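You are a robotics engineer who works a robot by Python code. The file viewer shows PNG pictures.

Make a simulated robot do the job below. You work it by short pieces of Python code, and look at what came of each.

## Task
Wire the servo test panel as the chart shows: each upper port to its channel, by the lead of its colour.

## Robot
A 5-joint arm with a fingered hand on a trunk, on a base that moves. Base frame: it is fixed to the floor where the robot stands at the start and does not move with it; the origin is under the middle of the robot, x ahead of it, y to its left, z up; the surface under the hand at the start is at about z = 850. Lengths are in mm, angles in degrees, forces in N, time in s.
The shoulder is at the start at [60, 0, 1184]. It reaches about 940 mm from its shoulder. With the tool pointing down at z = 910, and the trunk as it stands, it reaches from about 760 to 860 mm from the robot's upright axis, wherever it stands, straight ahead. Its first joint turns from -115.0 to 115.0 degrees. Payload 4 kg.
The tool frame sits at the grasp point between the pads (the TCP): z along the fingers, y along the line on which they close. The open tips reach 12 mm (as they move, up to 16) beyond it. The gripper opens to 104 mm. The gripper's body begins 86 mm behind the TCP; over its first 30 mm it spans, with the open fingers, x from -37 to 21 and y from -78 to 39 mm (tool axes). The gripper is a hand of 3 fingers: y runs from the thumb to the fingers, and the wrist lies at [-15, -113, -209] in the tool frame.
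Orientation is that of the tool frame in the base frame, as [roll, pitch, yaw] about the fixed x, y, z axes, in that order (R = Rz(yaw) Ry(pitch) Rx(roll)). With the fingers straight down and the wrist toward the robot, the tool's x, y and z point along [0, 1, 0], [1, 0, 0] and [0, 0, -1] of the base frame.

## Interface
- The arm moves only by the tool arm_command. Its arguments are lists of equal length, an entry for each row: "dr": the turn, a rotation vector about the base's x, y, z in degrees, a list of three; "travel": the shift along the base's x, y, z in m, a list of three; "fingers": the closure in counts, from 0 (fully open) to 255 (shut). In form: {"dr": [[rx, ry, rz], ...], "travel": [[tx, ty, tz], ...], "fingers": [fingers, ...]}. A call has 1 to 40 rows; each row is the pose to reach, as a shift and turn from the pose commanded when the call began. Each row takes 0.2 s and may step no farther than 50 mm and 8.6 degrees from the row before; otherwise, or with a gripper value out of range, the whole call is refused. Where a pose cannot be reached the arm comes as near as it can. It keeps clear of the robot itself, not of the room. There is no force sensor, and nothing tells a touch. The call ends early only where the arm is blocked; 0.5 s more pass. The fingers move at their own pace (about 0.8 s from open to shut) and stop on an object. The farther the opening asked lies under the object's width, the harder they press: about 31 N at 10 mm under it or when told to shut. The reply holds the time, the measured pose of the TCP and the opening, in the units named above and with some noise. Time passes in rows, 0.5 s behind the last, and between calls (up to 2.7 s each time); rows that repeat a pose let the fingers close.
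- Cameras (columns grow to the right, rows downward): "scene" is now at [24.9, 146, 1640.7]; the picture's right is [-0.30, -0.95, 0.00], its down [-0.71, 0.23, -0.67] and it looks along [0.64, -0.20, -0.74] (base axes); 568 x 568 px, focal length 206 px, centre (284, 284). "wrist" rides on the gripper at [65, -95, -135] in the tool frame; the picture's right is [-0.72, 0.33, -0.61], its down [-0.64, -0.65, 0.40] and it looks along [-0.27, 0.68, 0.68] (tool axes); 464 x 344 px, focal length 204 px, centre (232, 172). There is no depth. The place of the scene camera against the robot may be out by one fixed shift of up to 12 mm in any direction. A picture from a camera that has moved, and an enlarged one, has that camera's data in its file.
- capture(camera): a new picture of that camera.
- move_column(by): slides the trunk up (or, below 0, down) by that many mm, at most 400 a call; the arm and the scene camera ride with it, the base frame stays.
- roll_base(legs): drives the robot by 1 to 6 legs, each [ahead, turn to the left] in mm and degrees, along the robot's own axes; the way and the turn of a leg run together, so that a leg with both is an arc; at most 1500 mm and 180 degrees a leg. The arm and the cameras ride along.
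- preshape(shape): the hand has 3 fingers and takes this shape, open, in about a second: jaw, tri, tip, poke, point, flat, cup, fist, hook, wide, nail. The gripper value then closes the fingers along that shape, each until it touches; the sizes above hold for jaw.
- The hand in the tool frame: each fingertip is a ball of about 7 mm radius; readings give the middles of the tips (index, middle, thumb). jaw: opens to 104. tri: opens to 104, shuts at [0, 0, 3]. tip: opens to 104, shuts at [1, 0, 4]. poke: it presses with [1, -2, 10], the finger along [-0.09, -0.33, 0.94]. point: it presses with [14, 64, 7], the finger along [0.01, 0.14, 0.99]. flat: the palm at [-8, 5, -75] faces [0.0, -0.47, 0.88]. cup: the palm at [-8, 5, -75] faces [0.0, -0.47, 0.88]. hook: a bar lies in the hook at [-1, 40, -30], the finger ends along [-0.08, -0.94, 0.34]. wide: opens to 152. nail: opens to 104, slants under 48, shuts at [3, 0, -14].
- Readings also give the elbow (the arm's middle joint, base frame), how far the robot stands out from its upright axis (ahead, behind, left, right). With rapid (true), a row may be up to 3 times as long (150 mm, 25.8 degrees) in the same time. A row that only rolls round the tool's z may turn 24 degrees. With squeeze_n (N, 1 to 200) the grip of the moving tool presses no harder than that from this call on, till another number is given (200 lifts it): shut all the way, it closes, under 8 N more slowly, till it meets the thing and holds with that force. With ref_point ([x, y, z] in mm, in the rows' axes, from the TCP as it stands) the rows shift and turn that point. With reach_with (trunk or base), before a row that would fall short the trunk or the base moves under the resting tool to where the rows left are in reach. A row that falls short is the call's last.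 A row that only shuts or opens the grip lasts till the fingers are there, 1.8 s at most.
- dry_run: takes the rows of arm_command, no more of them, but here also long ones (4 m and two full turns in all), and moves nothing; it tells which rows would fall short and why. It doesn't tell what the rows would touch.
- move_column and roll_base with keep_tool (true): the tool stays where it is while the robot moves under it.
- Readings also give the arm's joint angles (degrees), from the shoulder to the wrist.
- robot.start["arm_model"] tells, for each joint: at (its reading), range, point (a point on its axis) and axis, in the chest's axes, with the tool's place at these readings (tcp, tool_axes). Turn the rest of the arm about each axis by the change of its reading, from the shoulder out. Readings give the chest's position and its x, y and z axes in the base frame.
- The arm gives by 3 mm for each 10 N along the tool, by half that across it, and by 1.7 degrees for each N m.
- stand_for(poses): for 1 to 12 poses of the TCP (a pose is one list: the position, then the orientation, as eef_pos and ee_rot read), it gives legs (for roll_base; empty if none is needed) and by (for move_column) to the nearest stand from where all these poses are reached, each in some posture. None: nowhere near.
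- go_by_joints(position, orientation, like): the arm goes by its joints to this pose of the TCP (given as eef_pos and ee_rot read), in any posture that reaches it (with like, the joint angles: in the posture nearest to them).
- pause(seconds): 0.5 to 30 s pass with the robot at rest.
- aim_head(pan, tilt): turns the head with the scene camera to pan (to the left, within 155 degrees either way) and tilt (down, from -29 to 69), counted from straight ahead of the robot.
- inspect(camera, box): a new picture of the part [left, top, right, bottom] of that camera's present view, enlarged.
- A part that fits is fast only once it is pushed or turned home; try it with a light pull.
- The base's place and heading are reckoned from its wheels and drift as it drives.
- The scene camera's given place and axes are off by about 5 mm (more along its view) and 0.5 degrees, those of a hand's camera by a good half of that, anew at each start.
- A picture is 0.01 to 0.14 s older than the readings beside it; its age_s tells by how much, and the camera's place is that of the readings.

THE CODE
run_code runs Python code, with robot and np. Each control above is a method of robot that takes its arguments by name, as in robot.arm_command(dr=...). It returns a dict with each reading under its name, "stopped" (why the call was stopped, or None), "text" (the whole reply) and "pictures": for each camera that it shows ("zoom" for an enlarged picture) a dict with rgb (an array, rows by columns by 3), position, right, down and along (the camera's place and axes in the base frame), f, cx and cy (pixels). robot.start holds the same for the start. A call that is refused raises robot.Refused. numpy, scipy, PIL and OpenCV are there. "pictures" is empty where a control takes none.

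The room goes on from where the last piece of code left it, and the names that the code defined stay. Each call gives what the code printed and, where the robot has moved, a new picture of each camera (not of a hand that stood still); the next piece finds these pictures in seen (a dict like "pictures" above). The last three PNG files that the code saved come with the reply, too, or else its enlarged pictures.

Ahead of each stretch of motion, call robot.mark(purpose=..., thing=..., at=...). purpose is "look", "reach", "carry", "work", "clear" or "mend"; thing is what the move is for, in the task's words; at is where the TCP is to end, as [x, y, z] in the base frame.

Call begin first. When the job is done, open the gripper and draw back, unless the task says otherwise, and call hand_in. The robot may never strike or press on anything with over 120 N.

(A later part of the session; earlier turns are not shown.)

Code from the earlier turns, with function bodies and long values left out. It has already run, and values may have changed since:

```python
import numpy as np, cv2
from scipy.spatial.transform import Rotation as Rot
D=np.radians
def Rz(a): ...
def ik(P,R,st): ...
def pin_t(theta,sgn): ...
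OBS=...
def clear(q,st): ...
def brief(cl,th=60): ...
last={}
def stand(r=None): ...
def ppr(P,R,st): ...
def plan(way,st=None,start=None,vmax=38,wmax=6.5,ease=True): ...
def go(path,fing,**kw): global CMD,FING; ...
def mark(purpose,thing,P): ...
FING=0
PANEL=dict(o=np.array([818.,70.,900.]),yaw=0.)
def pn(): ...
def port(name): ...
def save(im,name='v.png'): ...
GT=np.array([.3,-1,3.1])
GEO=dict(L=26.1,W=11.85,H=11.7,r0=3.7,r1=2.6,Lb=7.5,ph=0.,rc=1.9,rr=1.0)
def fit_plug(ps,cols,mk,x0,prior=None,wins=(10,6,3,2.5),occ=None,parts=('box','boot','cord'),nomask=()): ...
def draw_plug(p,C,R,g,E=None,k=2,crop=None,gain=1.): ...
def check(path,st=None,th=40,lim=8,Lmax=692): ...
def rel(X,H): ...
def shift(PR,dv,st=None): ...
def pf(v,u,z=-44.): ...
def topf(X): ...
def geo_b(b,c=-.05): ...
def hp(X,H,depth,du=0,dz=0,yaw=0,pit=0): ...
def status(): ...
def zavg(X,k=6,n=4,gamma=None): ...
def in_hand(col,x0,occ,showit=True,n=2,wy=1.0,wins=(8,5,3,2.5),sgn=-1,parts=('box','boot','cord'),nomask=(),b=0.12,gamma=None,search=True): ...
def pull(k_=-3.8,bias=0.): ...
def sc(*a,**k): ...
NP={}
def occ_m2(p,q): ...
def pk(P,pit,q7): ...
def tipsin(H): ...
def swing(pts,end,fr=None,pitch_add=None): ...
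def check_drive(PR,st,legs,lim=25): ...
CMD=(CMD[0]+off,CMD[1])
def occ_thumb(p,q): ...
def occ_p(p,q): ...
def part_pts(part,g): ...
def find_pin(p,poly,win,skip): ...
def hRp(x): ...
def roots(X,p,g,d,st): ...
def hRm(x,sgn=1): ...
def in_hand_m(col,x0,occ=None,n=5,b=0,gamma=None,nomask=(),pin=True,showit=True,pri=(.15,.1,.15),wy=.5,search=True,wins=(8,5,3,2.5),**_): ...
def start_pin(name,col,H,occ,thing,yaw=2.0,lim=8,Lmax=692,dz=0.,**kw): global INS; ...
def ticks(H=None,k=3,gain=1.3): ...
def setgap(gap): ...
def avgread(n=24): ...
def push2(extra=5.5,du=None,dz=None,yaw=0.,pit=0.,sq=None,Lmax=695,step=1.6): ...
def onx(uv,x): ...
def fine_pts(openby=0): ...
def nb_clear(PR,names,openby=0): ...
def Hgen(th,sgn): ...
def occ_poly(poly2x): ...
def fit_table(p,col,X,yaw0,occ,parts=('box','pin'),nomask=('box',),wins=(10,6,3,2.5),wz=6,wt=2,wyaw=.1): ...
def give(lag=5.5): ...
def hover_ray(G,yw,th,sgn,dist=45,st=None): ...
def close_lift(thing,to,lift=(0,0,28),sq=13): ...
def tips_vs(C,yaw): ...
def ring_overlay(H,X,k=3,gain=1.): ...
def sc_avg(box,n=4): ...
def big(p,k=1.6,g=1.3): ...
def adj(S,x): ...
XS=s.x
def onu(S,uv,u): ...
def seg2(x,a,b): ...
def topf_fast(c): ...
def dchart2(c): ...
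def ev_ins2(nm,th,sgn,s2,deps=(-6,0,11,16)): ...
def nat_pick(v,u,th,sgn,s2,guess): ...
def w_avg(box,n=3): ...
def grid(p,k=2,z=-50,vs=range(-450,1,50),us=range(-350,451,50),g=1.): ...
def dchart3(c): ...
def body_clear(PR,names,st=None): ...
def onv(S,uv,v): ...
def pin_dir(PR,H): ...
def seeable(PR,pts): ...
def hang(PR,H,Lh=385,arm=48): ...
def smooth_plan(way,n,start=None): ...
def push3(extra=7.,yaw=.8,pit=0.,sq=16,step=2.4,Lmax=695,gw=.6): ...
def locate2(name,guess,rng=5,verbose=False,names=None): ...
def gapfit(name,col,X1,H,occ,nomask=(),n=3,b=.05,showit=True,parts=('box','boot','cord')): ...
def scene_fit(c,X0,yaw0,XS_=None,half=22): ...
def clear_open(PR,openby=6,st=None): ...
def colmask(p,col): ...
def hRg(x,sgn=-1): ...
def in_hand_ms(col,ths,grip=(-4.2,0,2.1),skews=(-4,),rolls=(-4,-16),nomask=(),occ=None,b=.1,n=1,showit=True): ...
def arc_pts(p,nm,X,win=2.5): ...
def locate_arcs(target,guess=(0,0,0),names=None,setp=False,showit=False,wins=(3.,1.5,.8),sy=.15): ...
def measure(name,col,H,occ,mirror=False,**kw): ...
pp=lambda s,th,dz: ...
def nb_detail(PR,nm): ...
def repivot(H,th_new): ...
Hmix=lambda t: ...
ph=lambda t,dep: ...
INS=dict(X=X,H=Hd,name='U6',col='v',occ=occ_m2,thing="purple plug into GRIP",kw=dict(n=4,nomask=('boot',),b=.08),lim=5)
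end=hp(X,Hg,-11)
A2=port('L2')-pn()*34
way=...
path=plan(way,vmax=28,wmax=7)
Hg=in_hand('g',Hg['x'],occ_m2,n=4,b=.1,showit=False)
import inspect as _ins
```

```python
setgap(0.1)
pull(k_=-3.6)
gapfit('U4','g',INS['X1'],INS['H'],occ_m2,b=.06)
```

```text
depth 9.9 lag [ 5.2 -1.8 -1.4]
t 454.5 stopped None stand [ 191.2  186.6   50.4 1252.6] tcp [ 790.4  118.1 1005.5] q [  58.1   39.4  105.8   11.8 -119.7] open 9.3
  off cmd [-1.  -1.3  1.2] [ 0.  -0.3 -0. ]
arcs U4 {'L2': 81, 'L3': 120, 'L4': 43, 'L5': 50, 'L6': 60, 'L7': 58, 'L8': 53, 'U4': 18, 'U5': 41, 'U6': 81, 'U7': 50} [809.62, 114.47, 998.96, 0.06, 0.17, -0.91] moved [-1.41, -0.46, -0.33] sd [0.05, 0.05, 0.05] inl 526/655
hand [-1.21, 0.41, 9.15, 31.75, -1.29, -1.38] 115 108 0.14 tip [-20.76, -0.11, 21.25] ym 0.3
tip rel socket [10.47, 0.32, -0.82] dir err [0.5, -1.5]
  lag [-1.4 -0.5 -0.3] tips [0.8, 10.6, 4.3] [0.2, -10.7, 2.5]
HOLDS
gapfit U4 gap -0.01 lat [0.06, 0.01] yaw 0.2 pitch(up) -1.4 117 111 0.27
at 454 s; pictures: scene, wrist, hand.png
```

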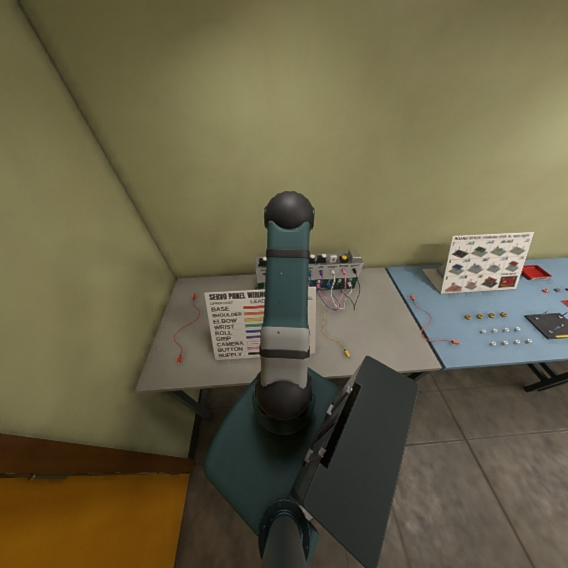

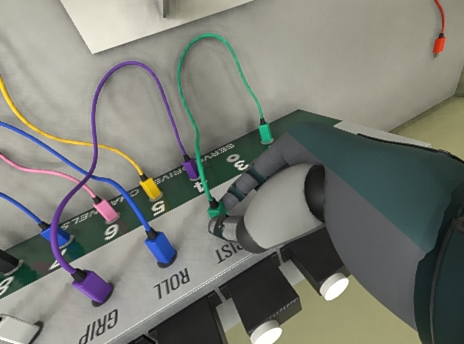

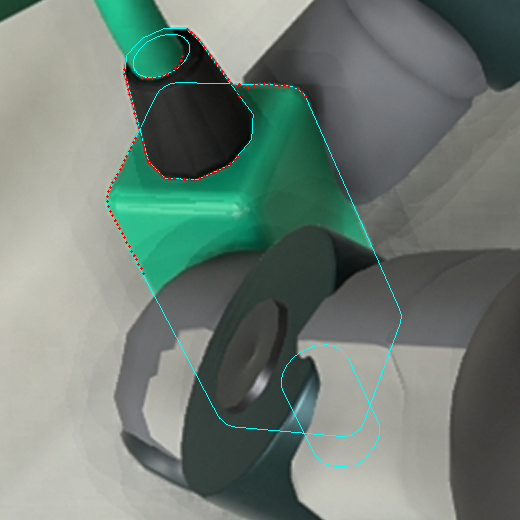

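```python
X5=locate_arcs('U5',(-1.4,-.4,-.3))
print(X5,port('U5'))
def seat2(name,col,X,rolls=(-30,0,30,45),nomask=(),occ=None,n=4,b=.05):
    p=zavg(X-pn()*13,6,n); best=None; Rp=Rz(PANEL['yaw']); g=geo_b(b,0)
    def mk(x,i):
        R=Rp@Rot.from_euler('ZYX',x[3:6],degrees=True).as_matrix(); return X+Rp@np.array([0,x[1],x[2]])+R[:,0]*(x[0]-13),R,g
    for r0 in rolls:
        try: x,inf=fit_plug([p],col,mk,[-.5,0,0,0,-2,r0],prior=lambda x:[x[1]*6,x[2]*6,x[3]*.2,x[4]*.2],nomask=nomask,occ=occ,wins=(8,5,3,2.5))
        except Exception as e: continue
        if best is None or inf['inl']>best[1]['inl']: best=(x,inf)
    x,inf=best; print('seat',name,col,'gap %.2f'%-x[0],x[1:].round(1).tolist(),inf['n'],inf['inl'],inf['med'])
    return draw_plug(p,*mk(x,0),inf['E'][0],k=2,crop=200,gain=1.3),x
im,x=seat2('U5','b',X5)
X6=locate_arcs('U6',(-1.4,-.4,-.3)); im2,x2=seat2('U6','v',X6,nomask=('boot',))
save(np.hstack([im,im2]),'v.png')
```

```text
arcs U5 {'L2': 81, 'L3': 119, 'L4': 43, 'L5': 54, 'L6': 57, 'L7': 57, 'L8': 54, 'U4': 17, 'U5': 39, 'U6': 81, 'U7': 49} [808.74, 59.5, 998.91, 0.06, 0.17, -0.92] moved [-1.63, -0.44, -0.38] sd [0.05, 0.05, 0.05] inl 528/651
[808.7  59.5 998.9] [810.4  59.9 999.3]
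seat U5 b gap 0.95 [0.2, -0.1, -3.2, -2.7, 44.6] 295 291 0.19
arcs U6 {'L2': 81, 'L3': 119, 'L4': 43, 'L5': 51, 'L6': 59, 'L7': 59, 'L8': 56, 'U4': 18, 'U5': 39, 'U6': 81, 'U7': 50} [807.86, 4.51, 998.86, 0.05, 0.17, -0.92] moved [-1.84, -0.43, -0.43] sd [0.06, 0.05, 0.05] inl 529/656
seat U6 v gap 0.14 [0.1, -0.0, -2.2, 0.5, 42.0] 345 296 0.19
at 454 s; pictures: v.png
```

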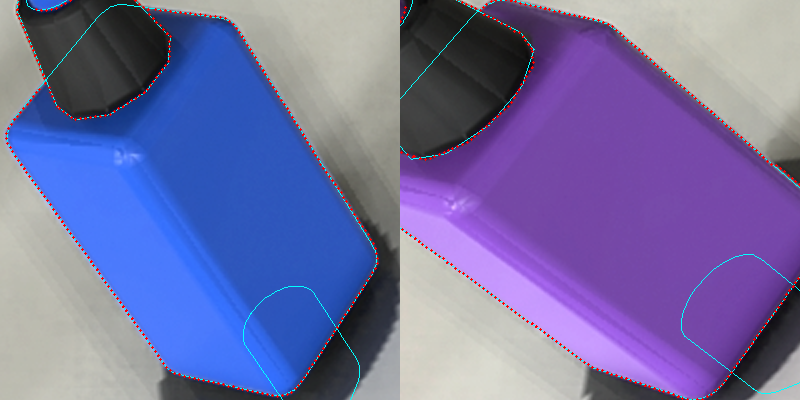

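```python
print(GEO if not isinstance(GEO,dict) else {k:v for k,v in GEO.items()})
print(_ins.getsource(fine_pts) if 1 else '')
print('FING',FING,'CMD',CMD[0],ppr(*CMD,stand()))
st=stand()
def Hback(th,sgn,back):
    d=pin_t(th,sgn); return dict(d=d,tip=np.array([0.5,0,3.3])+2.0*np.array([-sgn*np.sin(D(th)),0,np.cos(D(th))])+(23+back)*d)
for sgn in (-1,1):
  for th in (20,26,32,40,48):
    H_=Hback(th,sgn,6)
    try: PR=hp(port('U5'),H_,10)
    except Exception as e: print(sgn,th,'none'); continue
    q,o,L=ik(*PR,st); y=Rz(-PANEL['yaw'])@PR[1][:,1]
    print(sgn,th,'q',q.round(0),'pinch axis roll %.0f'%np.degrees(np.arctan2(y[2],y[1])),brief(clear(q,st),45),nb_clear(PR,['U4','U6'],3),body_clear(PR,['U4','U6','U7']))
```

```text
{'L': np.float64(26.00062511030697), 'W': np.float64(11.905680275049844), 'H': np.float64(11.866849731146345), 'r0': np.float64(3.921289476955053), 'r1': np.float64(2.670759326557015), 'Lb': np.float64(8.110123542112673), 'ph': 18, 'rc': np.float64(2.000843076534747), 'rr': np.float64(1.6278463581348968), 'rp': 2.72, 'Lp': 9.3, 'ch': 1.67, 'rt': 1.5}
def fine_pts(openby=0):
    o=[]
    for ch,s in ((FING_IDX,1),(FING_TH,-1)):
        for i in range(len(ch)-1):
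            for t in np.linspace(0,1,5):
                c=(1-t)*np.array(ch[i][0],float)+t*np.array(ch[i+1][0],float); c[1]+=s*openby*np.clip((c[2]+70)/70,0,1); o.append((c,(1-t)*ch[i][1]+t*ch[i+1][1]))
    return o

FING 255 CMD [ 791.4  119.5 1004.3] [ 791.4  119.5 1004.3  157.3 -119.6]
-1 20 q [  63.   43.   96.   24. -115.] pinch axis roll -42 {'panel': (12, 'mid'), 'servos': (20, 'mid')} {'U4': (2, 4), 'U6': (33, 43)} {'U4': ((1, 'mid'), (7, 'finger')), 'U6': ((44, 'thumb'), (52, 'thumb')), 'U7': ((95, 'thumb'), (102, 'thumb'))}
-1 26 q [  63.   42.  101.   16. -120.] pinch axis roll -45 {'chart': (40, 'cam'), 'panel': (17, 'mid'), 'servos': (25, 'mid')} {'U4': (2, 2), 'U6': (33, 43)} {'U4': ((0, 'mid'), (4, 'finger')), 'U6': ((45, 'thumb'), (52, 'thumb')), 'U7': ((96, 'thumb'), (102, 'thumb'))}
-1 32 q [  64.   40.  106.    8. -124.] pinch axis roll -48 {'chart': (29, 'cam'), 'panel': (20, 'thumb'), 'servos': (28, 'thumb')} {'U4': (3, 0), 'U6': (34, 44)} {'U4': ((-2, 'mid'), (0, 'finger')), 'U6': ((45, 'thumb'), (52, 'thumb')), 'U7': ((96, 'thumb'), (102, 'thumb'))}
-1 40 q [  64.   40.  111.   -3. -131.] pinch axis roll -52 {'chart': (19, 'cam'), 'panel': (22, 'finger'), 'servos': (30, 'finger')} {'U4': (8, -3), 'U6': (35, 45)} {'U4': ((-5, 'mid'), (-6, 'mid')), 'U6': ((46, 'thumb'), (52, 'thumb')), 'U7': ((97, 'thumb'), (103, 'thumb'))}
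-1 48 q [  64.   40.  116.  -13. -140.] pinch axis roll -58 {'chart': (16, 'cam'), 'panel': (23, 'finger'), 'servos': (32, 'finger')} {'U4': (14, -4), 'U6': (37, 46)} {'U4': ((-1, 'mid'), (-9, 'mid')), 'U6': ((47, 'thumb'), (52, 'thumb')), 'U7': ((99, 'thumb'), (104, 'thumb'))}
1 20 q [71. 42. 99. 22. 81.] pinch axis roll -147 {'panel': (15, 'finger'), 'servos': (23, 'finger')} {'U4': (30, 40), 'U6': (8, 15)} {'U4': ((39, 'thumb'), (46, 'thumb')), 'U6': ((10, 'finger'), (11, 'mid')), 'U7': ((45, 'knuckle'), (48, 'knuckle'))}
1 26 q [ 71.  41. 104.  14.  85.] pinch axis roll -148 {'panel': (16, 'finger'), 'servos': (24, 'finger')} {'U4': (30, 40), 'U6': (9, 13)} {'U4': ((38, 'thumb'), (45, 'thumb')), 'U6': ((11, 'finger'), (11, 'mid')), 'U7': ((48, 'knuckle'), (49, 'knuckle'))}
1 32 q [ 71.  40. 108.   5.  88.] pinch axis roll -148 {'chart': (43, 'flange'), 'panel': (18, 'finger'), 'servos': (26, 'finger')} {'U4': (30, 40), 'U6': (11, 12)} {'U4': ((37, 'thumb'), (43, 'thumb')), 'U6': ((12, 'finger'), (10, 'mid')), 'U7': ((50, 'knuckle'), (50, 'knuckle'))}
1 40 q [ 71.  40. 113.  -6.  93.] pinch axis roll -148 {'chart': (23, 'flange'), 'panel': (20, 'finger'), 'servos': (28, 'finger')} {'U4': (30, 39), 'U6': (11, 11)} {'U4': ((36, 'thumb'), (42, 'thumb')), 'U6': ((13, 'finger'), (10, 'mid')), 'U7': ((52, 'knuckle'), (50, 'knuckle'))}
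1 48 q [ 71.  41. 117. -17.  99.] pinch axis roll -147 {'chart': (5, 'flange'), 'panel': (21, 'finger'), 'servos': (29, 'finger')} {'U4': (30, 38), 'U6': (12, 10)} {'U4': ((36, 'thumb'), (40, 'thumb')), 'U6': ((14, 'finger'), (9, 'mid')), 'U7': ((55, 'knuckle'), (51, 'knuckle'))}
at 454 s; pictures: none, as the robot has not moved
```

```python
HB=Hback(36,1,6); goal=hp(port('U5'),HB,9.1)
hov=shift(goal,-goal[1][:,2]*24+np.array([0,0,6]))
a=shift(CMD,pn()*1.0); b=shift(a,-a[1][:,2]*18+pn()*3)
kb=ppr(*b,stand()); kh=ppr(*hov,stand()); print(topf(b[0]),kb[3:],topf(hov[0]),kh[3:],topf(goal[0]))
w1=pk(pf(-32,62,150),kb[3]+5,kb[4]+8); w2=pk(pf(-36,40,182),162,-40); w3=pk(pf(-36,8,172),158,45)
path=plan([b,w1,w2,w3,hov],start=a,vmax=30,wmax=8.2)
check(path,lim=8)
for PR in path[::2]+[path[-1]]:
    print(topf(PR[0]).round(0),ppr(*PR,stand())[3:].round(0),nb_clear(PR,['U4','U5','U6'],7),{k:v[0][0] for k,v in body_clear(PR,['U4','U5','U6']).items()})
```

```text
[-24.9  69.9 116.2] [ 157.3 -119.6] [-36.4 -12.5 126.2] [150.   90.7] [-22.2  -2.3 103.7]
rows 31 joint margin 33.7 Lmax 529 end q [ 72.7  35.7 113.3   1.   90.7] {'chart': (33, 'flange'), 'panel': (23, 'thumb'), 'servos': (10, 'mid')}
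[-24.  69. 114.] [ 157. -120.] {'U4': (9, 19), 'U5': (46, 54), 'U6': (98, 105)} {'U4': 20, 'U5': 59, 'U6': 108}
[-32.  60. 153.] [ 162. -108.] {'U4': (29, 34), 'U5': (64, 70), 'U6': (104, 110)} {'U4': 42, 'U5': 80, 'U6': 119}
[-34.  54. 166.] [162. -93.] {'U4': (40, 46), 'U5': (69, 75), 'U6': (106, 111)} {'U4': 52, 'U5': 83, 'U6': 123}
[-35.  50. 174.] [162. -78.] {'U4': (48, 54), 'U5': (72, 78), 'U6': (109, 113)} {'U4': 60, 'U5': 86, 'U6': 126}
[-36.  46. 179.] [162. -64.] {'U4': (53, 60), 'U5': (73, 79), 'U6': (112, 115)} {'U4': 65, 'U5': 87, 'U6': 128}
[-36.  43. 182.] [162. -49.] {'U4': (56, 64), 'U5': (72, 79), 'U6': (111, 116)} {'U4': 68, 'U5': 86, 'U6': 124}
[-36.  38. 182.] [162. -35.] {'U4': (58, 66), 'U5': (69, 76), 'U6': (106, 113)} {'U4': 70, 'U5': 82, 'U6': 118}
[-36.  33. 181.] [162. -20.] {'U4': (60, 68), 'U5': (65, 73), 'U6': (100, 107)} {'U4': 72, 'U5': 78, 'U6': 110}
[-36.  28. 180.] [161.  -6.] {'U4': (62, 70), 'U5': (61, 69), 'U6': (93, 101)} {'U4': 74, 'U5': 74, 'U6': 102}
[-36.  22. 179.] [160.   9.] {'U4': (64, 72), 'U5': (57, 65), 'U6': (86, 93)} {'U4': 77, 'U5': 70, 'U6': 94}
[-36.  17. 176.] [160.  23.] {'U4': (67, 74), 'U5': (53, 61), 'U6': (78, 86)} {'U4': 80, 'U5': 66, 'U6': 85}
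[-36.  11. 174.] [159.  38.] {'U4': (69, 75), 'U5': (50, 57), 'U6': (71, 78)} {'U4': 83, 'U5': 63, 'U6': 77}
[-36.   5. 169.] [157.  53.] {'U4': (70, 73), 'U5': (45, 52), 'U6': (62, 69)} {'U4': 85, 'U5': 59, 'U6': 68}
[-36.  -2. 156.] [155.  68.] {'U4': (61, 64), 'U5': (34, 40), 'U6': (46, 52)} {'U4': 78, 'U5': 48, 'U6': 52}
[-36.  -9. 137.] [152.  83.] {'U4': (51, 55), 'U5': (21, 26), 'U6': (28, 31)} {'U4': 66, 'U5': 36, 'U6': 33}
[-36. -13. 126.] [150.  91.] {'U4': (48, 53), 'U5': (17, 21), 'U6': (18, 19)} {'U4': 62, 'U5': 31, 'U6': 23}
[-36. -13. 126.] [150.  91.] {'U4': (48, 53), 'U5': (17, 21), 'U6': (18, 19)} {'U4': 62, 'U5': 31, 'U6': 23}
at 454 s; pictures: none, as the robot has not moved
```

```python
w1=pk(pf(-38,62,150),kb[3]+5,kb[4]+8); w2=pk(pf(-50,40,182),162,-40); w3=pk(pf(-46,8,172),158,45)
path=plan([b,w1,w2,w3,hov],start=a,vmax=30,wmax=8.2); check(path,lim=15)
mark("clear","green plug in WRIST",b[0])
go([a],194); print(last['fingertips'])
mark("mend","blue plug in ROLL",hov[0])
go(path,[194]*6+[205]*(len(path)-6)); print(last['fingertips'])
```

```text
rows 31 joint margin 33.7 Lmax 516 end q [ 72.7  35.7 113.3   1.   90.7] {'chart': (33, 'flange'), 'panel': (22, 'thumb'), 'servos': (18, 'mid')}
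t 455.2 stopped None stand [ 190.7  186.7   50.4 1252.6] tcp [ 790.4  118.7 1005.3] q [  58.    39.3  105.7   12.1 -119.6] open 16.5
  off cmd [-2.  -0.8  1. ] [ 0.  -0.1 -0.1]
[[0.6, 15.3, 3.6], [-8.0, -1.5, -59.1], [-1.4, -14.2, 2.6]]
t 462.0 stopped None stand [ 190.7  186.6   50.4 1252.6] tcp [ 771.7   47.3 1027.6] q [ 72.8  35.3 113.5   1.2  90.9] open 20.3
  off cmd [-2.2 -0.6  2.1] [ 0.1 -0.1 -0.2]
[[-0.2, 16.8, 3.8], [-9.6, -4.5, -47.5], [0.4, -17.6, 2.7]]
at 462 s; pictures: scene, wrist
```

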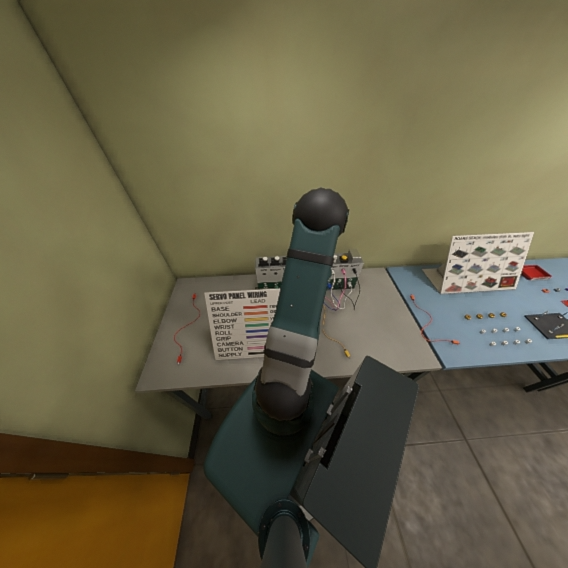

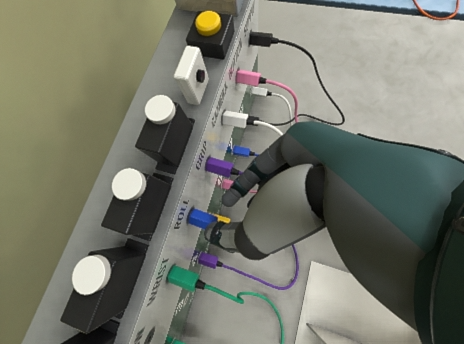

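```python
try: X5=locate_arcs('U5',(0,0,0),showit=True)
except Exception as e: print(e)
def plug_at(name,col,gap,roll,occ=None,nomask=(),n=3,b=.05,parts=('box','boot')):
    X=port(name); p=zavg(X-pn()*13,6,n); Rp=Rz(PANEL['yaw']); g=geo_b(b,0)
    def mk(x,i):
        R=Rp@Rot.from_euler('ZYX',x[3:6],degrees=True).as_matrix(); return X+Rp@np.array(x[:3])+R[:,0]*(-gap-13),R,g
    x,inf=fit_plug([p],col,mk,[0,0,0,0,-1,roll],prior=lambda x:[x[0]*.3,x[1]*.3,x[2]*.3,x[3]*.3,x[4]*.3],nomask=nomask,occ=occ,wins=(14,8,5,3,2.5),parts=parts)
    print('plug',name,col,'socket shift',x[:3].round(2).tolist(),x[3:].round(1).tolist(),inf['n'],inf['inl'],inf['med'])
    return draw_plug(p,*mk(x,0),inf['E'][0],k=2,crop=220,gain=1.3),x
i1,x1=plug_at('U4','g',.2,-40); i2,x2=plug_at('U5','b',.95,44,occ=occ_p); i3,x3=plug_at('U6','v',.2,42,nomask=('boot',),occ=occ_p)
save(np.hstack([i1,i2,i3]),'v.png')
```

```text
arcs U5 {'L4': 15, 'L5': 15, 'L7': 25, 'U3': 73, 'U4': 37, 'U5': 43, 'U6': 38, 'U7': 74, 'U8': 43, 'U9': 74} [810.44, 58.78, 997.77, 0.01, 0.05, -0.69] moved [0.07, -1.15, -1.52] sd [0.02, 0.04, 0.06] inl 353/437
plug U4 g socket shift [0.18, -0.94, -2.0] [0.3, 2.0, -49.1] 259 252 0.2
plug U5 b socket shift [0.1, -0.92, -1.61] [-2.8, -3.1, 42.6] 131 131 0.1
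plug U6 v socket shift [-0.04, -0.91, -1.42] [-2.0, 0.9, 41.0] 213 190 0.2
at 462 s; pictures: arcs.png, v.png
```

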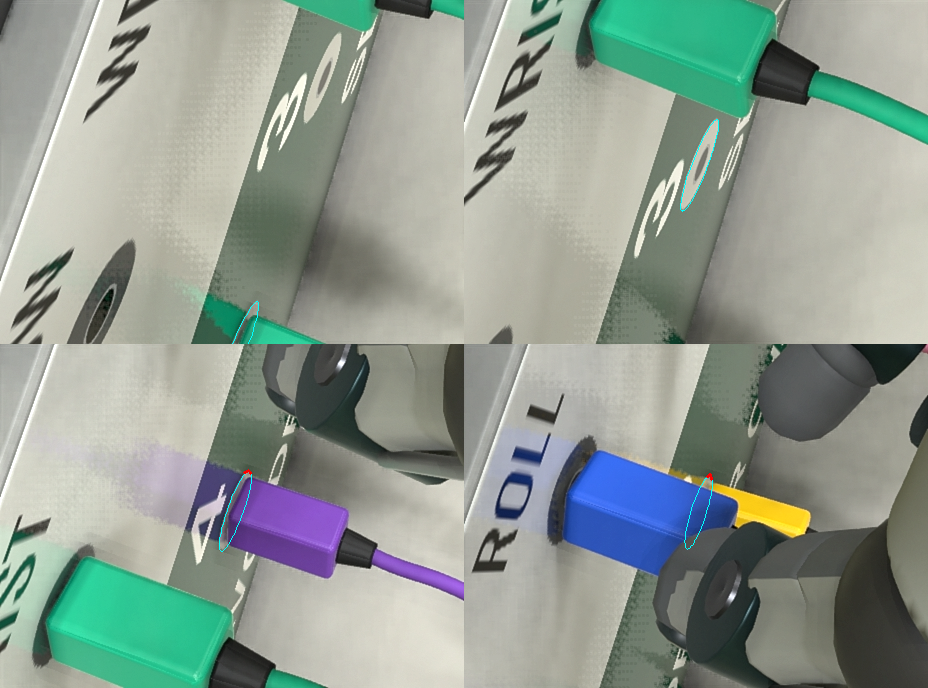

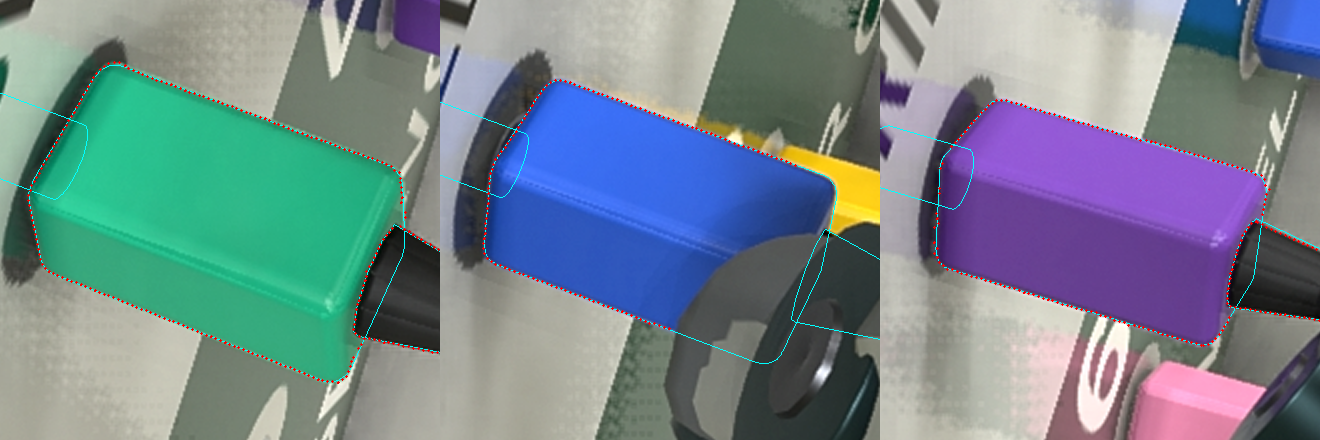

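```python
X5=port('U5')+Rz(PANEL['yaw'])@np.array([.05,-1.0,-1.6]); HB=Hback(36,1,5.0)
goal=hp(X5,HB,9.05,du=.7,dz=-.6); mid_=shift(goal,-goal[1][:,2]*12+np.array([0,0,1]))
path=plan([mid_,goal],vmax=10); check(path,lim=8)
print([nb_clear(PR,['U4','U5','U6'],6) for PR in path])
mark("mend","blue plug in ROLL",goal[0]); go(path,205); print(last['fingertips'])
i2,x2=plug_at('U5','b',.95,44,occ=occ_p); i3,x3=plug_at('U6','v',.2,42,nomask=('boot',),occ=occ_p)
save(np.hstack([i2,i3]),'v.png')
Xs=port('U5')+Rz(PANEL['yaw'])@x2[:3]; Rb=Rz(PANEL['yaw'])@Rot.from_euler('ZYX',x2[3:6],degrees=True).as_matrix(); Cb=Xs-Rb[:,0]*13.95
print([(Rb.T@(CMD[0]+CMD[1]@np.array(t)-Cb)).round(1) for t in (last['fingertips'][0],last['fingertips'][2])])
```

```text
rows 6 joint margin 34.1 Lmax 458 end q [ 71.2  40.3 110.2  -0.5  90.7] {'chart': (31, 'flange'), 'panel': (19, 'finger'), 'servos': (27, 'finger')}
[{'U4': (46, 51), 'U5': (15, 19), 'U6': (16, 18)}, {'U4': (41, 47), 'U5': (10, 16), 'U6': (13, 15)}, {'U4': (37, 43), 'U5': (6, 15), 'U6': (11, 12)}, {'U4': (32, 40), 'U5': (3, 15), 'U6': (9, 11)}, {'U4': (29, 38), 'U5': (2, 15), 'U6': (8, 9)}, {'U4': (28, 37), 'U5': (2, 16), 'U6': (8, 9)}]
t 463.6 stopped None stand [ 190.8  186.7   50.4 1252.6] tcp [ 787.6   56.4 1001.2] q [ 71.2  40.1 110.4  -0.4  90.8] open 20.3
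  off cmd [-1.5 -1.2  0.4] [-0. -0.  0.]
[[-0.2, 16.8, 3.8], [-9.6, -4.5, -47.5], [0.4, -17.6, 2.7]]
plug U5 b socket shift [-0.45, -1.56, -0.95] [-3.0, -3.3, 43.4] 114 111 0.13
plug U6 v socket shift [-1.6, 0.63, 6.74] [-1.7, -0.5, 49.9] 231 201 0.3
[array([ -4.5, -16.1,   4.2]), array([-5.1, 17.8, -1.5])]
at 464 s; pictures: scene, wrist, v.png
```

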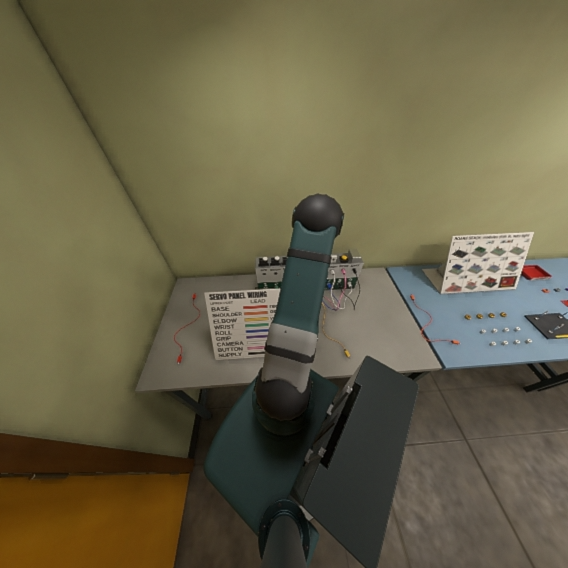

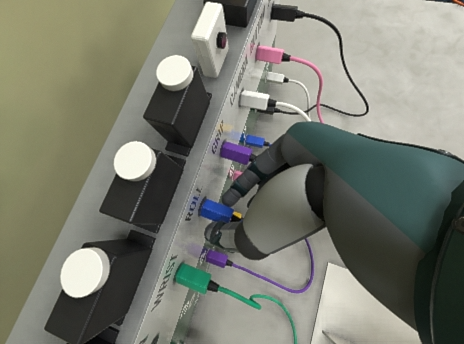

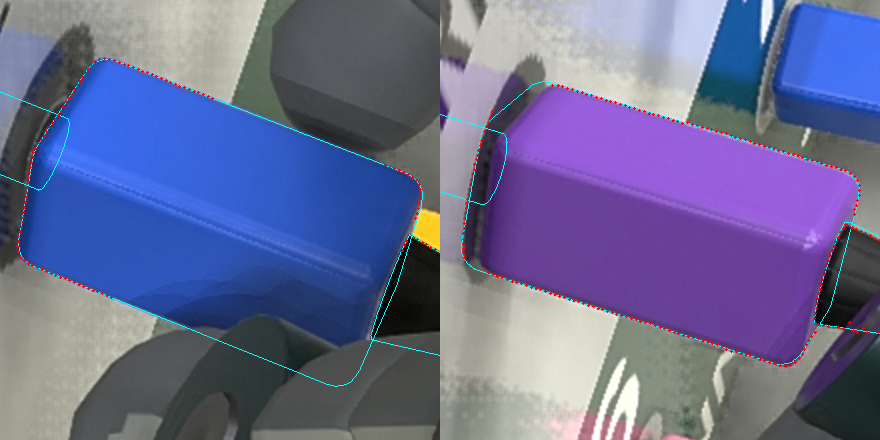

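```python
mark("mend","blue plug in ROLL",hp(X5,HB,10)[0])
go([CMD],255,squeeze_n=14); t=last['fingertips']; print(t[0],t[2])
assert 17<t[0][1]-t[2][1]<27.5 and abs(t[0][0]-t[2][0])<5
path=[hp(X5,HB,d,du=u_,dz=z_) for d,u_,z_ in ((10.5,.3,-.3),(12.3,-.2,0),(14,-.6,.2),(15.5,-.8,.3))]
check(path,lim=8); go(path,255,squeeze_n=15); t=last['fingertips']; print(t[0],t[2])
Xa=locate_arcs('U5',(3,-1,-1))
im,x=seat2('U5','b',Xa,rolls=(44,34),occ=occ_p); save(im,'v.png')
```

```text
t 464.9 stopped None stand [ 190.7  186.6   50.4 1252.6] tcp [ 787.4   56.5 1001.2] q [ 71.2  40.  110.4  -0.4  90.8] open 9.7
  off cmd [-1.7 -1.   0.4] [-0.  -0.  -0.1]
[1.5, 11.1, 4.0] [0.2, -11.0, 1.5]
rows 4 joint margin 37.1 Lmax 465 end q [ 71.1  40.8 108.8   0.4  90.8] {'chart': (34, 'flange'), 'panel': (12, 'finger'), 'servos': (20, 'finger')}
t 466.0 stopped None stand [ 187.6  185.    50.4 1252.4] tcp [ 789.4   55.5 1002.7] q [ 71.2  40.4 109.3   0.7  90.8] open 8.0
  off cmd [-6.1 -0.5  1. ] [ 0.1  0.4 -0.1]
[1.5, 11.1, 4.0] [-2.0, -10.1, 1.6]
arcs U5 {'U3': 39, 'U4': 38, 'U5': 34, 'U6': 34, 'U7': 61, 'U8': 23, 'U9': 81} [813.91, 58.15, 999.33, -0.06, -0.12, -0.8] moved [3.54, -1.78, 0.04] sd [0.02, 0.04, 0.07] inl 246/310
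seat U5 b gap 0.54 [-0.2, -0.1, 3.0, -3.8, 36.9] 117 112 0.12
at 466 s; pictures: scene, wrist, v.png
```

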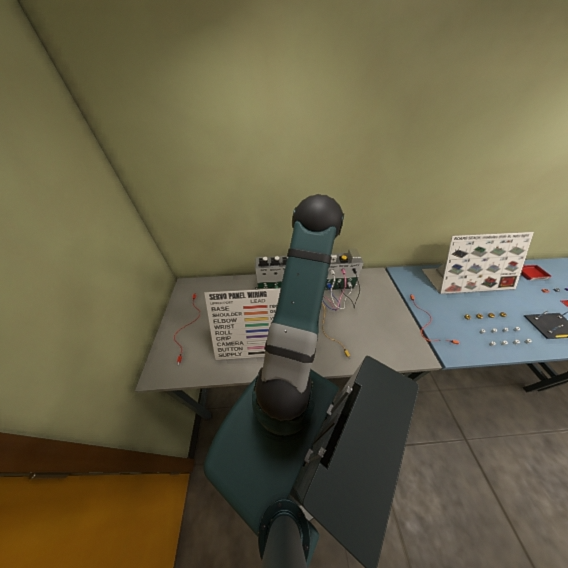

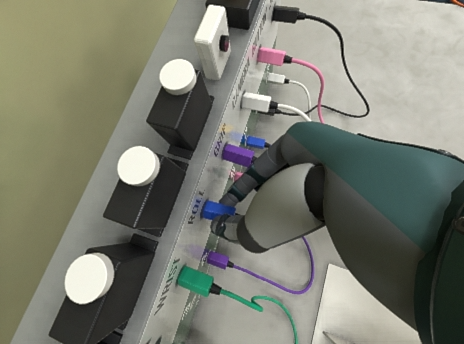

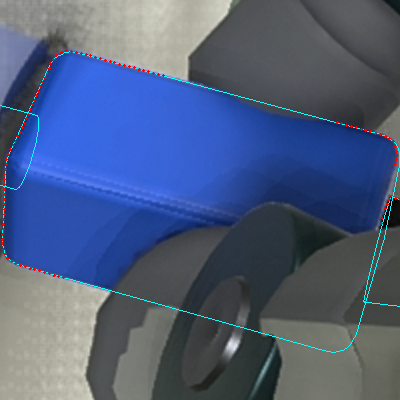

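```python
path=[hp(X5,HB,15.7,du=0,dz=1.3),hp(X5,HB,15.9,du=.7,dz=2.2)]
go(path,255); t=last['fingertips']; print(t[0],t[2])
Xa=locate_arcs('U5',(3.5,-1,.5))
im,x=seat2('U5','b',Xa,rolls=(44,34),occ=occ_p); save(im,'v.png')
```

```text
t 466.6 stopped None stand [ 187.6  184.9   50.4 1252.3] tcp [ 791.4   57.1 1002.9] q [ 71.1  40.3 109.3   1.   90.9] open 7.9
  off cmd [-4.6 -0.4 -0.7] [-0.1  0.5 -0.1]
[1.5, 11.1, 4.0] [-2.0, -10.1, 1.6]
arcs U5 {'L4': 6, 'L7': 18, 'L8': 7, 'U3': 41, 'U4': 36, 'U5': 31, 'U6': 35, 'U7': 61, 'U8': 15, 'U9': 77} [813.81, 58.88, 1000.15, 0.08, -0.39, -0.81] moved [3.44, -1.06, 0.86] sd [0.02, 0.04, 0.06] inl 238/327
seat U5 b gap 0.23 [-0.1, -0.0, 1.7, -1.3, 36.9] 114 109 0.21
at 467 s; pictures: scene, wrist, v.png
```

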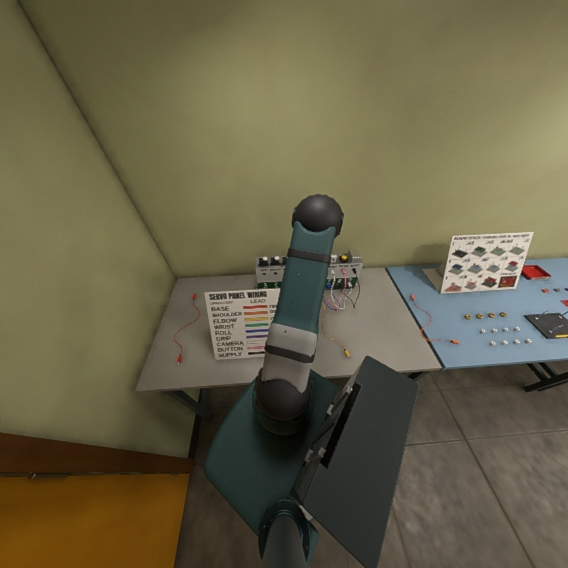

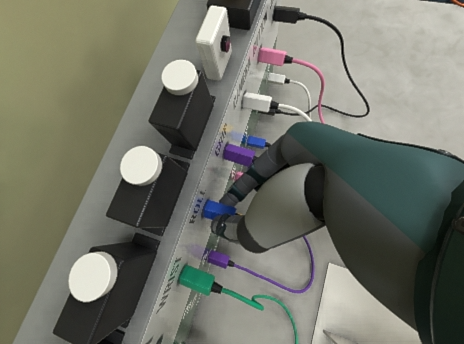

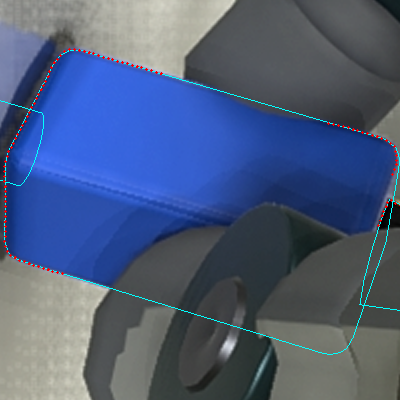

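```python
path=[hp(X5,HB,13.5,du=.8,dz=1.4),hp(X5,HB,10.6,du=.9,dz=.5),hp(X5,HB,8.7,du=.9,dz=0.)]
mark("work","light pull on blue plug",path[-1][0]); go(path,255); t=last['fingertips']; print(t[0],t[2])
Xa=locate_arcs('U5',(-1,-1,-1.5))
im,x=seat2('U5','b',Xa,rolls=(44,34),occ=occ_p); save(im,'v.png')
```

```text
t 467.7 stopped None stand [ 190.   186.7   50.4 1252. ] tcp [ 788.4   56.4 1002.2] q [ 71.3  40.  110.3  -0.2  90.7] open 7.7
  off cmd [-0.3 -1.4  0.8] [-0.3  0.   0.1]
[1.5, 11.1, 4.0] [1.7, -10.7, 2.9]
arcs U5 {'L7': 21, 'L8': 9, 'U3': 46, 'U4': 38, 'U5': 27, 'U6': 34, 'U7': 55, 'U8': 35, 'U9': 86} [808.84, 58.81, 998.75, 0.22, -0.04, -0.86] moved [-1.53, -1.13, -0.54] sd [0.02, 0.04, 0.06] inl 267/351
seat U5 b gap 0.06 [0.0, -0.0, -0.2, -1.1, 38.1] 114 109 0.13
at 468 s; pictures: scene, wrist, v.png
```

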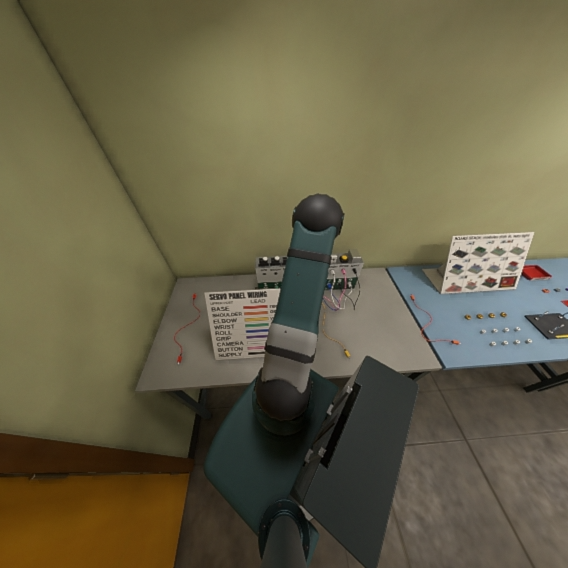

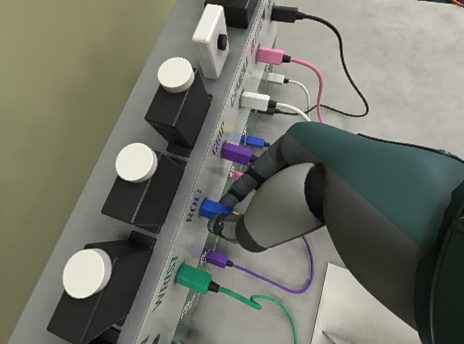

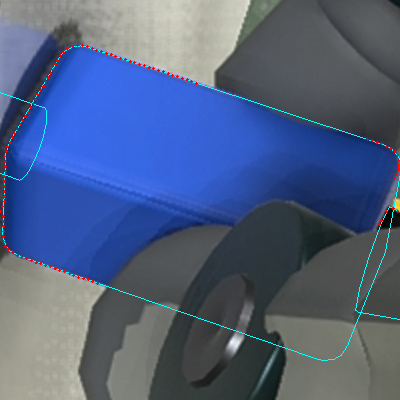

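```python
st=stand(); print(st,NP,list(OBS.keys()),GT)
print({k:v for k,v in last.items() if k not in ('pictures','text')})
```

```text
(np.float64(190.03709421810498), np.float64(186.69628496876706), np.float64(50.43849880175743), np.float64(1252.0)) {'y': (array([-364.5, -119.5]), 193), 'p': (array([-365.8, -179.2]), np.float64(-164.16041537273665)), 'k': (array([-384.3, -230.2]), np.float64(-178.66154569277415)), 'b': (array([-339.2, -275.7]), np.float64(-155.51060570713875)), 'o': (array([-343.6, -604.7]), 256.0), 'w': (array([-255.6, -318.4]), np.float64(-96.75846601677227)), 'r': (array([-336.2,  585.7]), np.float64(182.39130049751506)), 'g': (array([-362.8,  538.1]), np.float64(180.58014145629915)), 'v': (array([-335.6,  473.7]), np.float64(200.4368275182434)), 'wA': (array([-243.3, -293.6]), np.float64(163.4830510719739)), 'wB': (array([-286.6, -374.5]), np.float64(166.95763419153164)), 'gt': (array([-252.3,  -79. ]), np.float64(255.3837336090081)), 'vt': (array([-224.4, -130.7]), np.float64(246.72070939262076))} ['chart', 'panel', 'servos', 'table', 'wall', 'bchart'] [ 0.3 -1.   3.1]
{'stopped': None, 't': 467.7, 'eef_pos': [753.4, -239.1, 1002.2], 'ee_rot': [-142.7, -30.0, -43.2], 'opening': 7.7, 'shape': 'tip', 'fingertips': [[1.5, 11.1, 4.0], [-8.8, -2.0, -57.5], [1.7, -10.7, 2.9]], 'joint angles': [71.3, 40.0, 0.0, 110.3, 0.0, -0.2, 90.7], 'elbow': [476.3, -35.4, 1489.3], "joints allow a turn about the tool's z of": [10.0, -10.0], 'trunk travel left (down, up)': [-765.0, 225.0], 'robot x, y, heading': [243.3, 102.8, 28.8], 'stands out': [304.0, 286.0, 326.0, 568.0], 'chest position': [245.6, 103.2, 1252.0], 'chest axes': [[0.8768, 0.4808, -0.0001], [-0.4808, 0.8768, 0.0002], [0.0002, -0.0001, 1.0]], 'head pan, tilt': [-55.1, 47.9]}
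at 468 s; pictures: none, as the robot has not moved
```

```python
p1=sc_avg([140,270,260,390],4); p2=sc_avg([300,240,470,390],4)
save(big(adj(p1,XS),1.6),'a.png'); save(big(adj(p2,XS),1.6),'b.png')
```

```text
at 468 s; pictures: a.png, b.png
```

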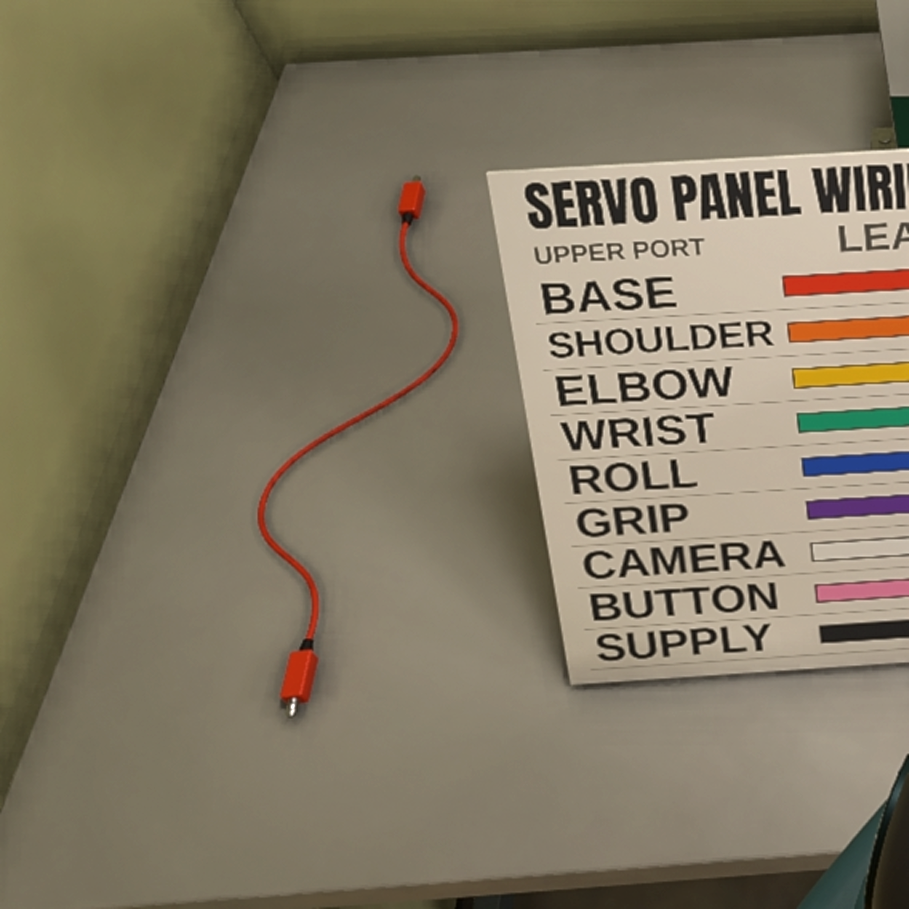

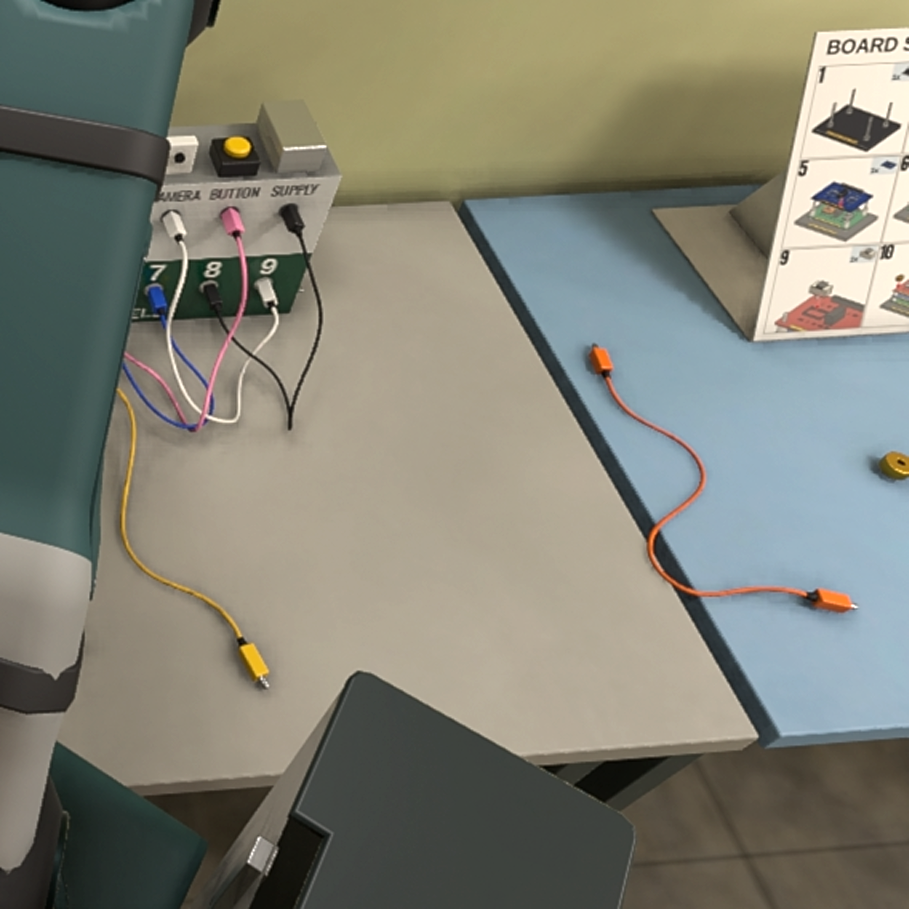

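```python
a1=scene_fit('r',pf(-336,586),182); a2=scene_fit('r',pf(0,600),-10)
save(np.hstack([a1[2],a2[2]]),'v.png')
st=stand()
for s2 in (st,(190,187,50.4,1200),(190,300,50.4,1252),(190,300,50.4,1200),(190,400,50.4,1200)):
    print('stand',np.round(s2))
    for (v,u) in ((0,600),(-40,520),(-40,450),(-80,560),(-336,586)):
        o=[]
        for nm,sgn,g in (('-x fw',-1,335),('mir fw',1,100),('-x bb',-1,170),('mir bb',1,270)):
            try: o.append(nm+': '+nat_pick(v,u,28,sgn,s2,g))
            except Exception as e: o.append(nm+' none')
        print('  ',(v,u),' | '.join(o))
```

```text
r [-330.3  584.2  -43.7] 182.0 96 96
r [  7.7 594.8 -43.7] 2.1 65 65
stand [ 190.  187.   50. 1252.]
   (0, 600) -x fw: pin  340 L619 m65 chart(-9, 'fore') | mir fw: pin   92 L610 m68 chart(-26, 'fore') | -x bb: pin  157 L891 m-1 chart(-25, 'fore') | mir bb: pin  278 L908 m-1 chart(-12, 'fore')
   (-40, 520) -x fw: pin  336 L546 m58 chart(-38, 'fore') | mir fw: pin   88 L537 m55 chart(-49, 'fore') | -x bb: pin  154 L815 m-0 chart(-36, 'fore') | mir bb: pin  274 L831 m1 chart(-35, 'fore')
   (-40, 450) -x fw: pin  331 L513 m49 chart(-36, 'fore') | mir fw: pin   82 L505 m47 chart(-47, 'fore') | -x bb: pin  148 L781 m1 chart(-30, 'fore') | mir bb: pin  269 L797 m1 chart(-47, 'fore')
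   (-80, 560) -x fw: pin  341 L537 m55 chart(-21, 'fore') | mir fw: pin   93 L529 m53 chart(-43, 'fore') | -x bb: pin  159 L806 m0 chart(-30, 'fore') | mir bb: pin  279 L822 m1 chart(-4, 'fore')
   (-336, 586) -x fw: pin  363 L400 m25 chart(91, 'flange') | mir fw: pin  113 L394 m23 chart(48, 'flange') | -x bb: pin  180 L659 m22 wall(-5, 'fore') | mir bb: pin  302 L676 m18 wall(-49, 'fore')
stand [ 190.  187.   50. 1200.]
   (0, 600) -x fw: pin  340 L605 m70 chart(-13, 'fore') | mir fw: pin   92 L594 m71 chart(-31, 'fore') | -x bb: pin  157 L881 m-5 chart(-49, 'fore') | mir bb: pin  278 L897 m-4 chart(-23, 'fore')
   (-40, 520) -x fw: pin  336 L529 m53 chart(-39, 'fore') | mir fw: pin   88 L518 m51 chart(-53, 'fore') | -x bb: pin  154 L803 m-4 chart(-51, 'fore') | mir bb: pin  274 L819 m-3 chart(-51, 'fore')
   (-40, 450) -x fw: pin  331 L495 m45 chart(-37, 'fore') | mir fw: pin   82 L485 m43 chart(-47, 'fore') | -x bb: pin  148 L769 m-3 chart(-51, 'fore') | mir bb: pin  269 L785 m-2 chart(-45, 'fore')
   (-80, 560) -x fw: pin  341 L520 m51 chart(-22, 'fore') | mir fw: pin   93 L510 m48 chart(-44, 'fore') | -x bb: pin  159 L794 m-3 chart(-45, 'fore') | mir bb: pin  279 L810 m-3 chart(-12, 'fore')
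   (-336, 586) -x fw: pin  363 L376 m20 chart(91, 'flange') | mir fw: pin  113 L368 m18 chart(48, 'flange') | -x bb: pin  180 L645 m21 wall(-5, 'fore') | mir bb: pin  302 L662 m18 wall(-49, 'fore')
stand [ 190.  300.   50. 1252.]
   (0, 600) -x fw: pin  332 L563 m62 chart(29, 'fore') | mir fw: pin   84 L554 m60 chart(-2, 'fore') | -x bb: pin  149 L833 m-0 chart(-7, 'fore') | mir bb: pin  270 L849 m0 chart(17, 'fore')
   (-40, 520) -x fw: pin  327 L497 m45 chart(-23, 'fore') | mir fw: pin   78 L489 m44 chart(-44, 'fore') | -x bb: pin  144 L764 m1 chart(-34, 'fore') | mir bb: pin  265 L780 m2 chart(-16, 'fore')
   (-40, 450) -x fw: pin  321 L474 m40 chart(-41, 'fore') | mir fw: pin   72 L467 m39 chart(-40, 'fore') | -x bb: pin  138 L740 m1 chart(-36, 'fore') | mir bb: pin  259 L757 m2 chart(-43, 'fore')
   (-80, 560) -x fw: pin  332 L480 m42 chart(5, 'fore') | mir fw: pin   83 L473 m40 chart(-34, 'fore') | -x bb: pin  150 L746 m1 chart(-13, 'fore') | mir bb: pin  271 L763 m2 chart(19, 'fore')
   (-336, 586) -x fw: pin  355 L323 m10 chart(103, 'flange') | mir fw: pin  104 L320 m9 chart(65, 'flange') | -x bb: pin  171 L572 m33 wall(10, 'fore') | mir bb: pin  294 L589 m33 wall(-43, 'fore')
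stand [ 190.  300.   50. 1200.]
   (0, 600) -x fw: pin  332 L547 m58 chart(24, 'fore') | mir fw: pin   84 L536 m55 chart(-7, 'fore') | -x bb: pin  149 L822 m-4 chart(-18, 'fore') | mir bb: pin  270 L838 m-3 chart(11, 'fore')
   (-40, 520) -x fw: pin  327 L478 m41 chart(-25, 'fore') | mir fw: pin   78 L469 m39 chart(-43, 'fore') | -x bb: pin  144 L752 m-3 chart(-55, 'fore') | mir bb: pin  265 L768 m-2 chart(-22, 'fore')
   (-40, 450) -x fw: pin  321 L455 m36 chart(-43, 'fore') | mir fw: pin   72 L445 m34 chart(-39, 'fore') | -x bb: pin  138 L728 m-2 chart(-45, 'fore') | mir bb: pin  259 L744 m-2 chart(-56, 'fore')
   (-80, 560) -x fw: pin  332 L461 m37 chart(4, 'fore') | mir fw: pin   83 L452 m35 chart(-35, 'fore') | -x bb: pin  150 L734 m-3 chart(-19, 'fore') | mir bb: pin  271 L750 m-2 chart(15, 'fore')
   (-336, 586) -x fw: pin  355 L294 m4 chart(103, 'flange') | mir fw: pin  104 L288 m3 chart(65, 'flange') | -x bb: pin  171 L556 m33 wall(10, 'fore') | mir bb: pin  294 L572 m33 wall(-43, 'fore')
stand [ 190.  400.   50. 1200.]
   (0, 600) -x fw: pin  324 L508 m48 chart(55, 'fore') | mir fw: pin   75 L497 m46 chart(19, 'fore') | -x bb: pin  141 L782 m-3 chart(15, 'fore') | mir bb: pin  262 L798 m-2 wall(40, 'fore')
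   (-40, 520) -x fw: pin  318 L448 m35 chart(2, 'fore') | mir fw: pin   69 L439 m33 chart(-33, 'fore') | -x bb: pin  135 L721 m-2 chart(-26, 'fore') | mir bb: pin  256 L737 m-1 chart(5, 'fore')
   (-40, 450) -x fw: pin  311 L436 m32 chart(-45, 'fore') | mir fw: pin   62 L427 m30 chart(-47, 'fore') | -x bb: pin  128 L708 m-2 chart(-47, 'fore') | mir bb: pin  249 L724 m-1 chart(-38, 'fore')
   (-80, 560) -x fw: pin  323 L423 m29 chart(30, 'fore') | mir fw: pin   74 L414 m27 chart(-7, 'fore') | -x bb: pin  140 L695 m4 chart(14, 'fore') | mir bb: pin  262 L711 m-1 chart(39, 'fore')
   (-336, 586) -x fw: pin  344 L235 m-6 wall(101, 'knuckle') | mir fw: pin   91 L233 m-6 chart(73, 'palm') | -x bb: pin  159 L488 m33 wall(33, 'fore') | mir bb: pin  284 L505 m33 wall(-30, 'fore')
at 468 s; pictures: v.png
```

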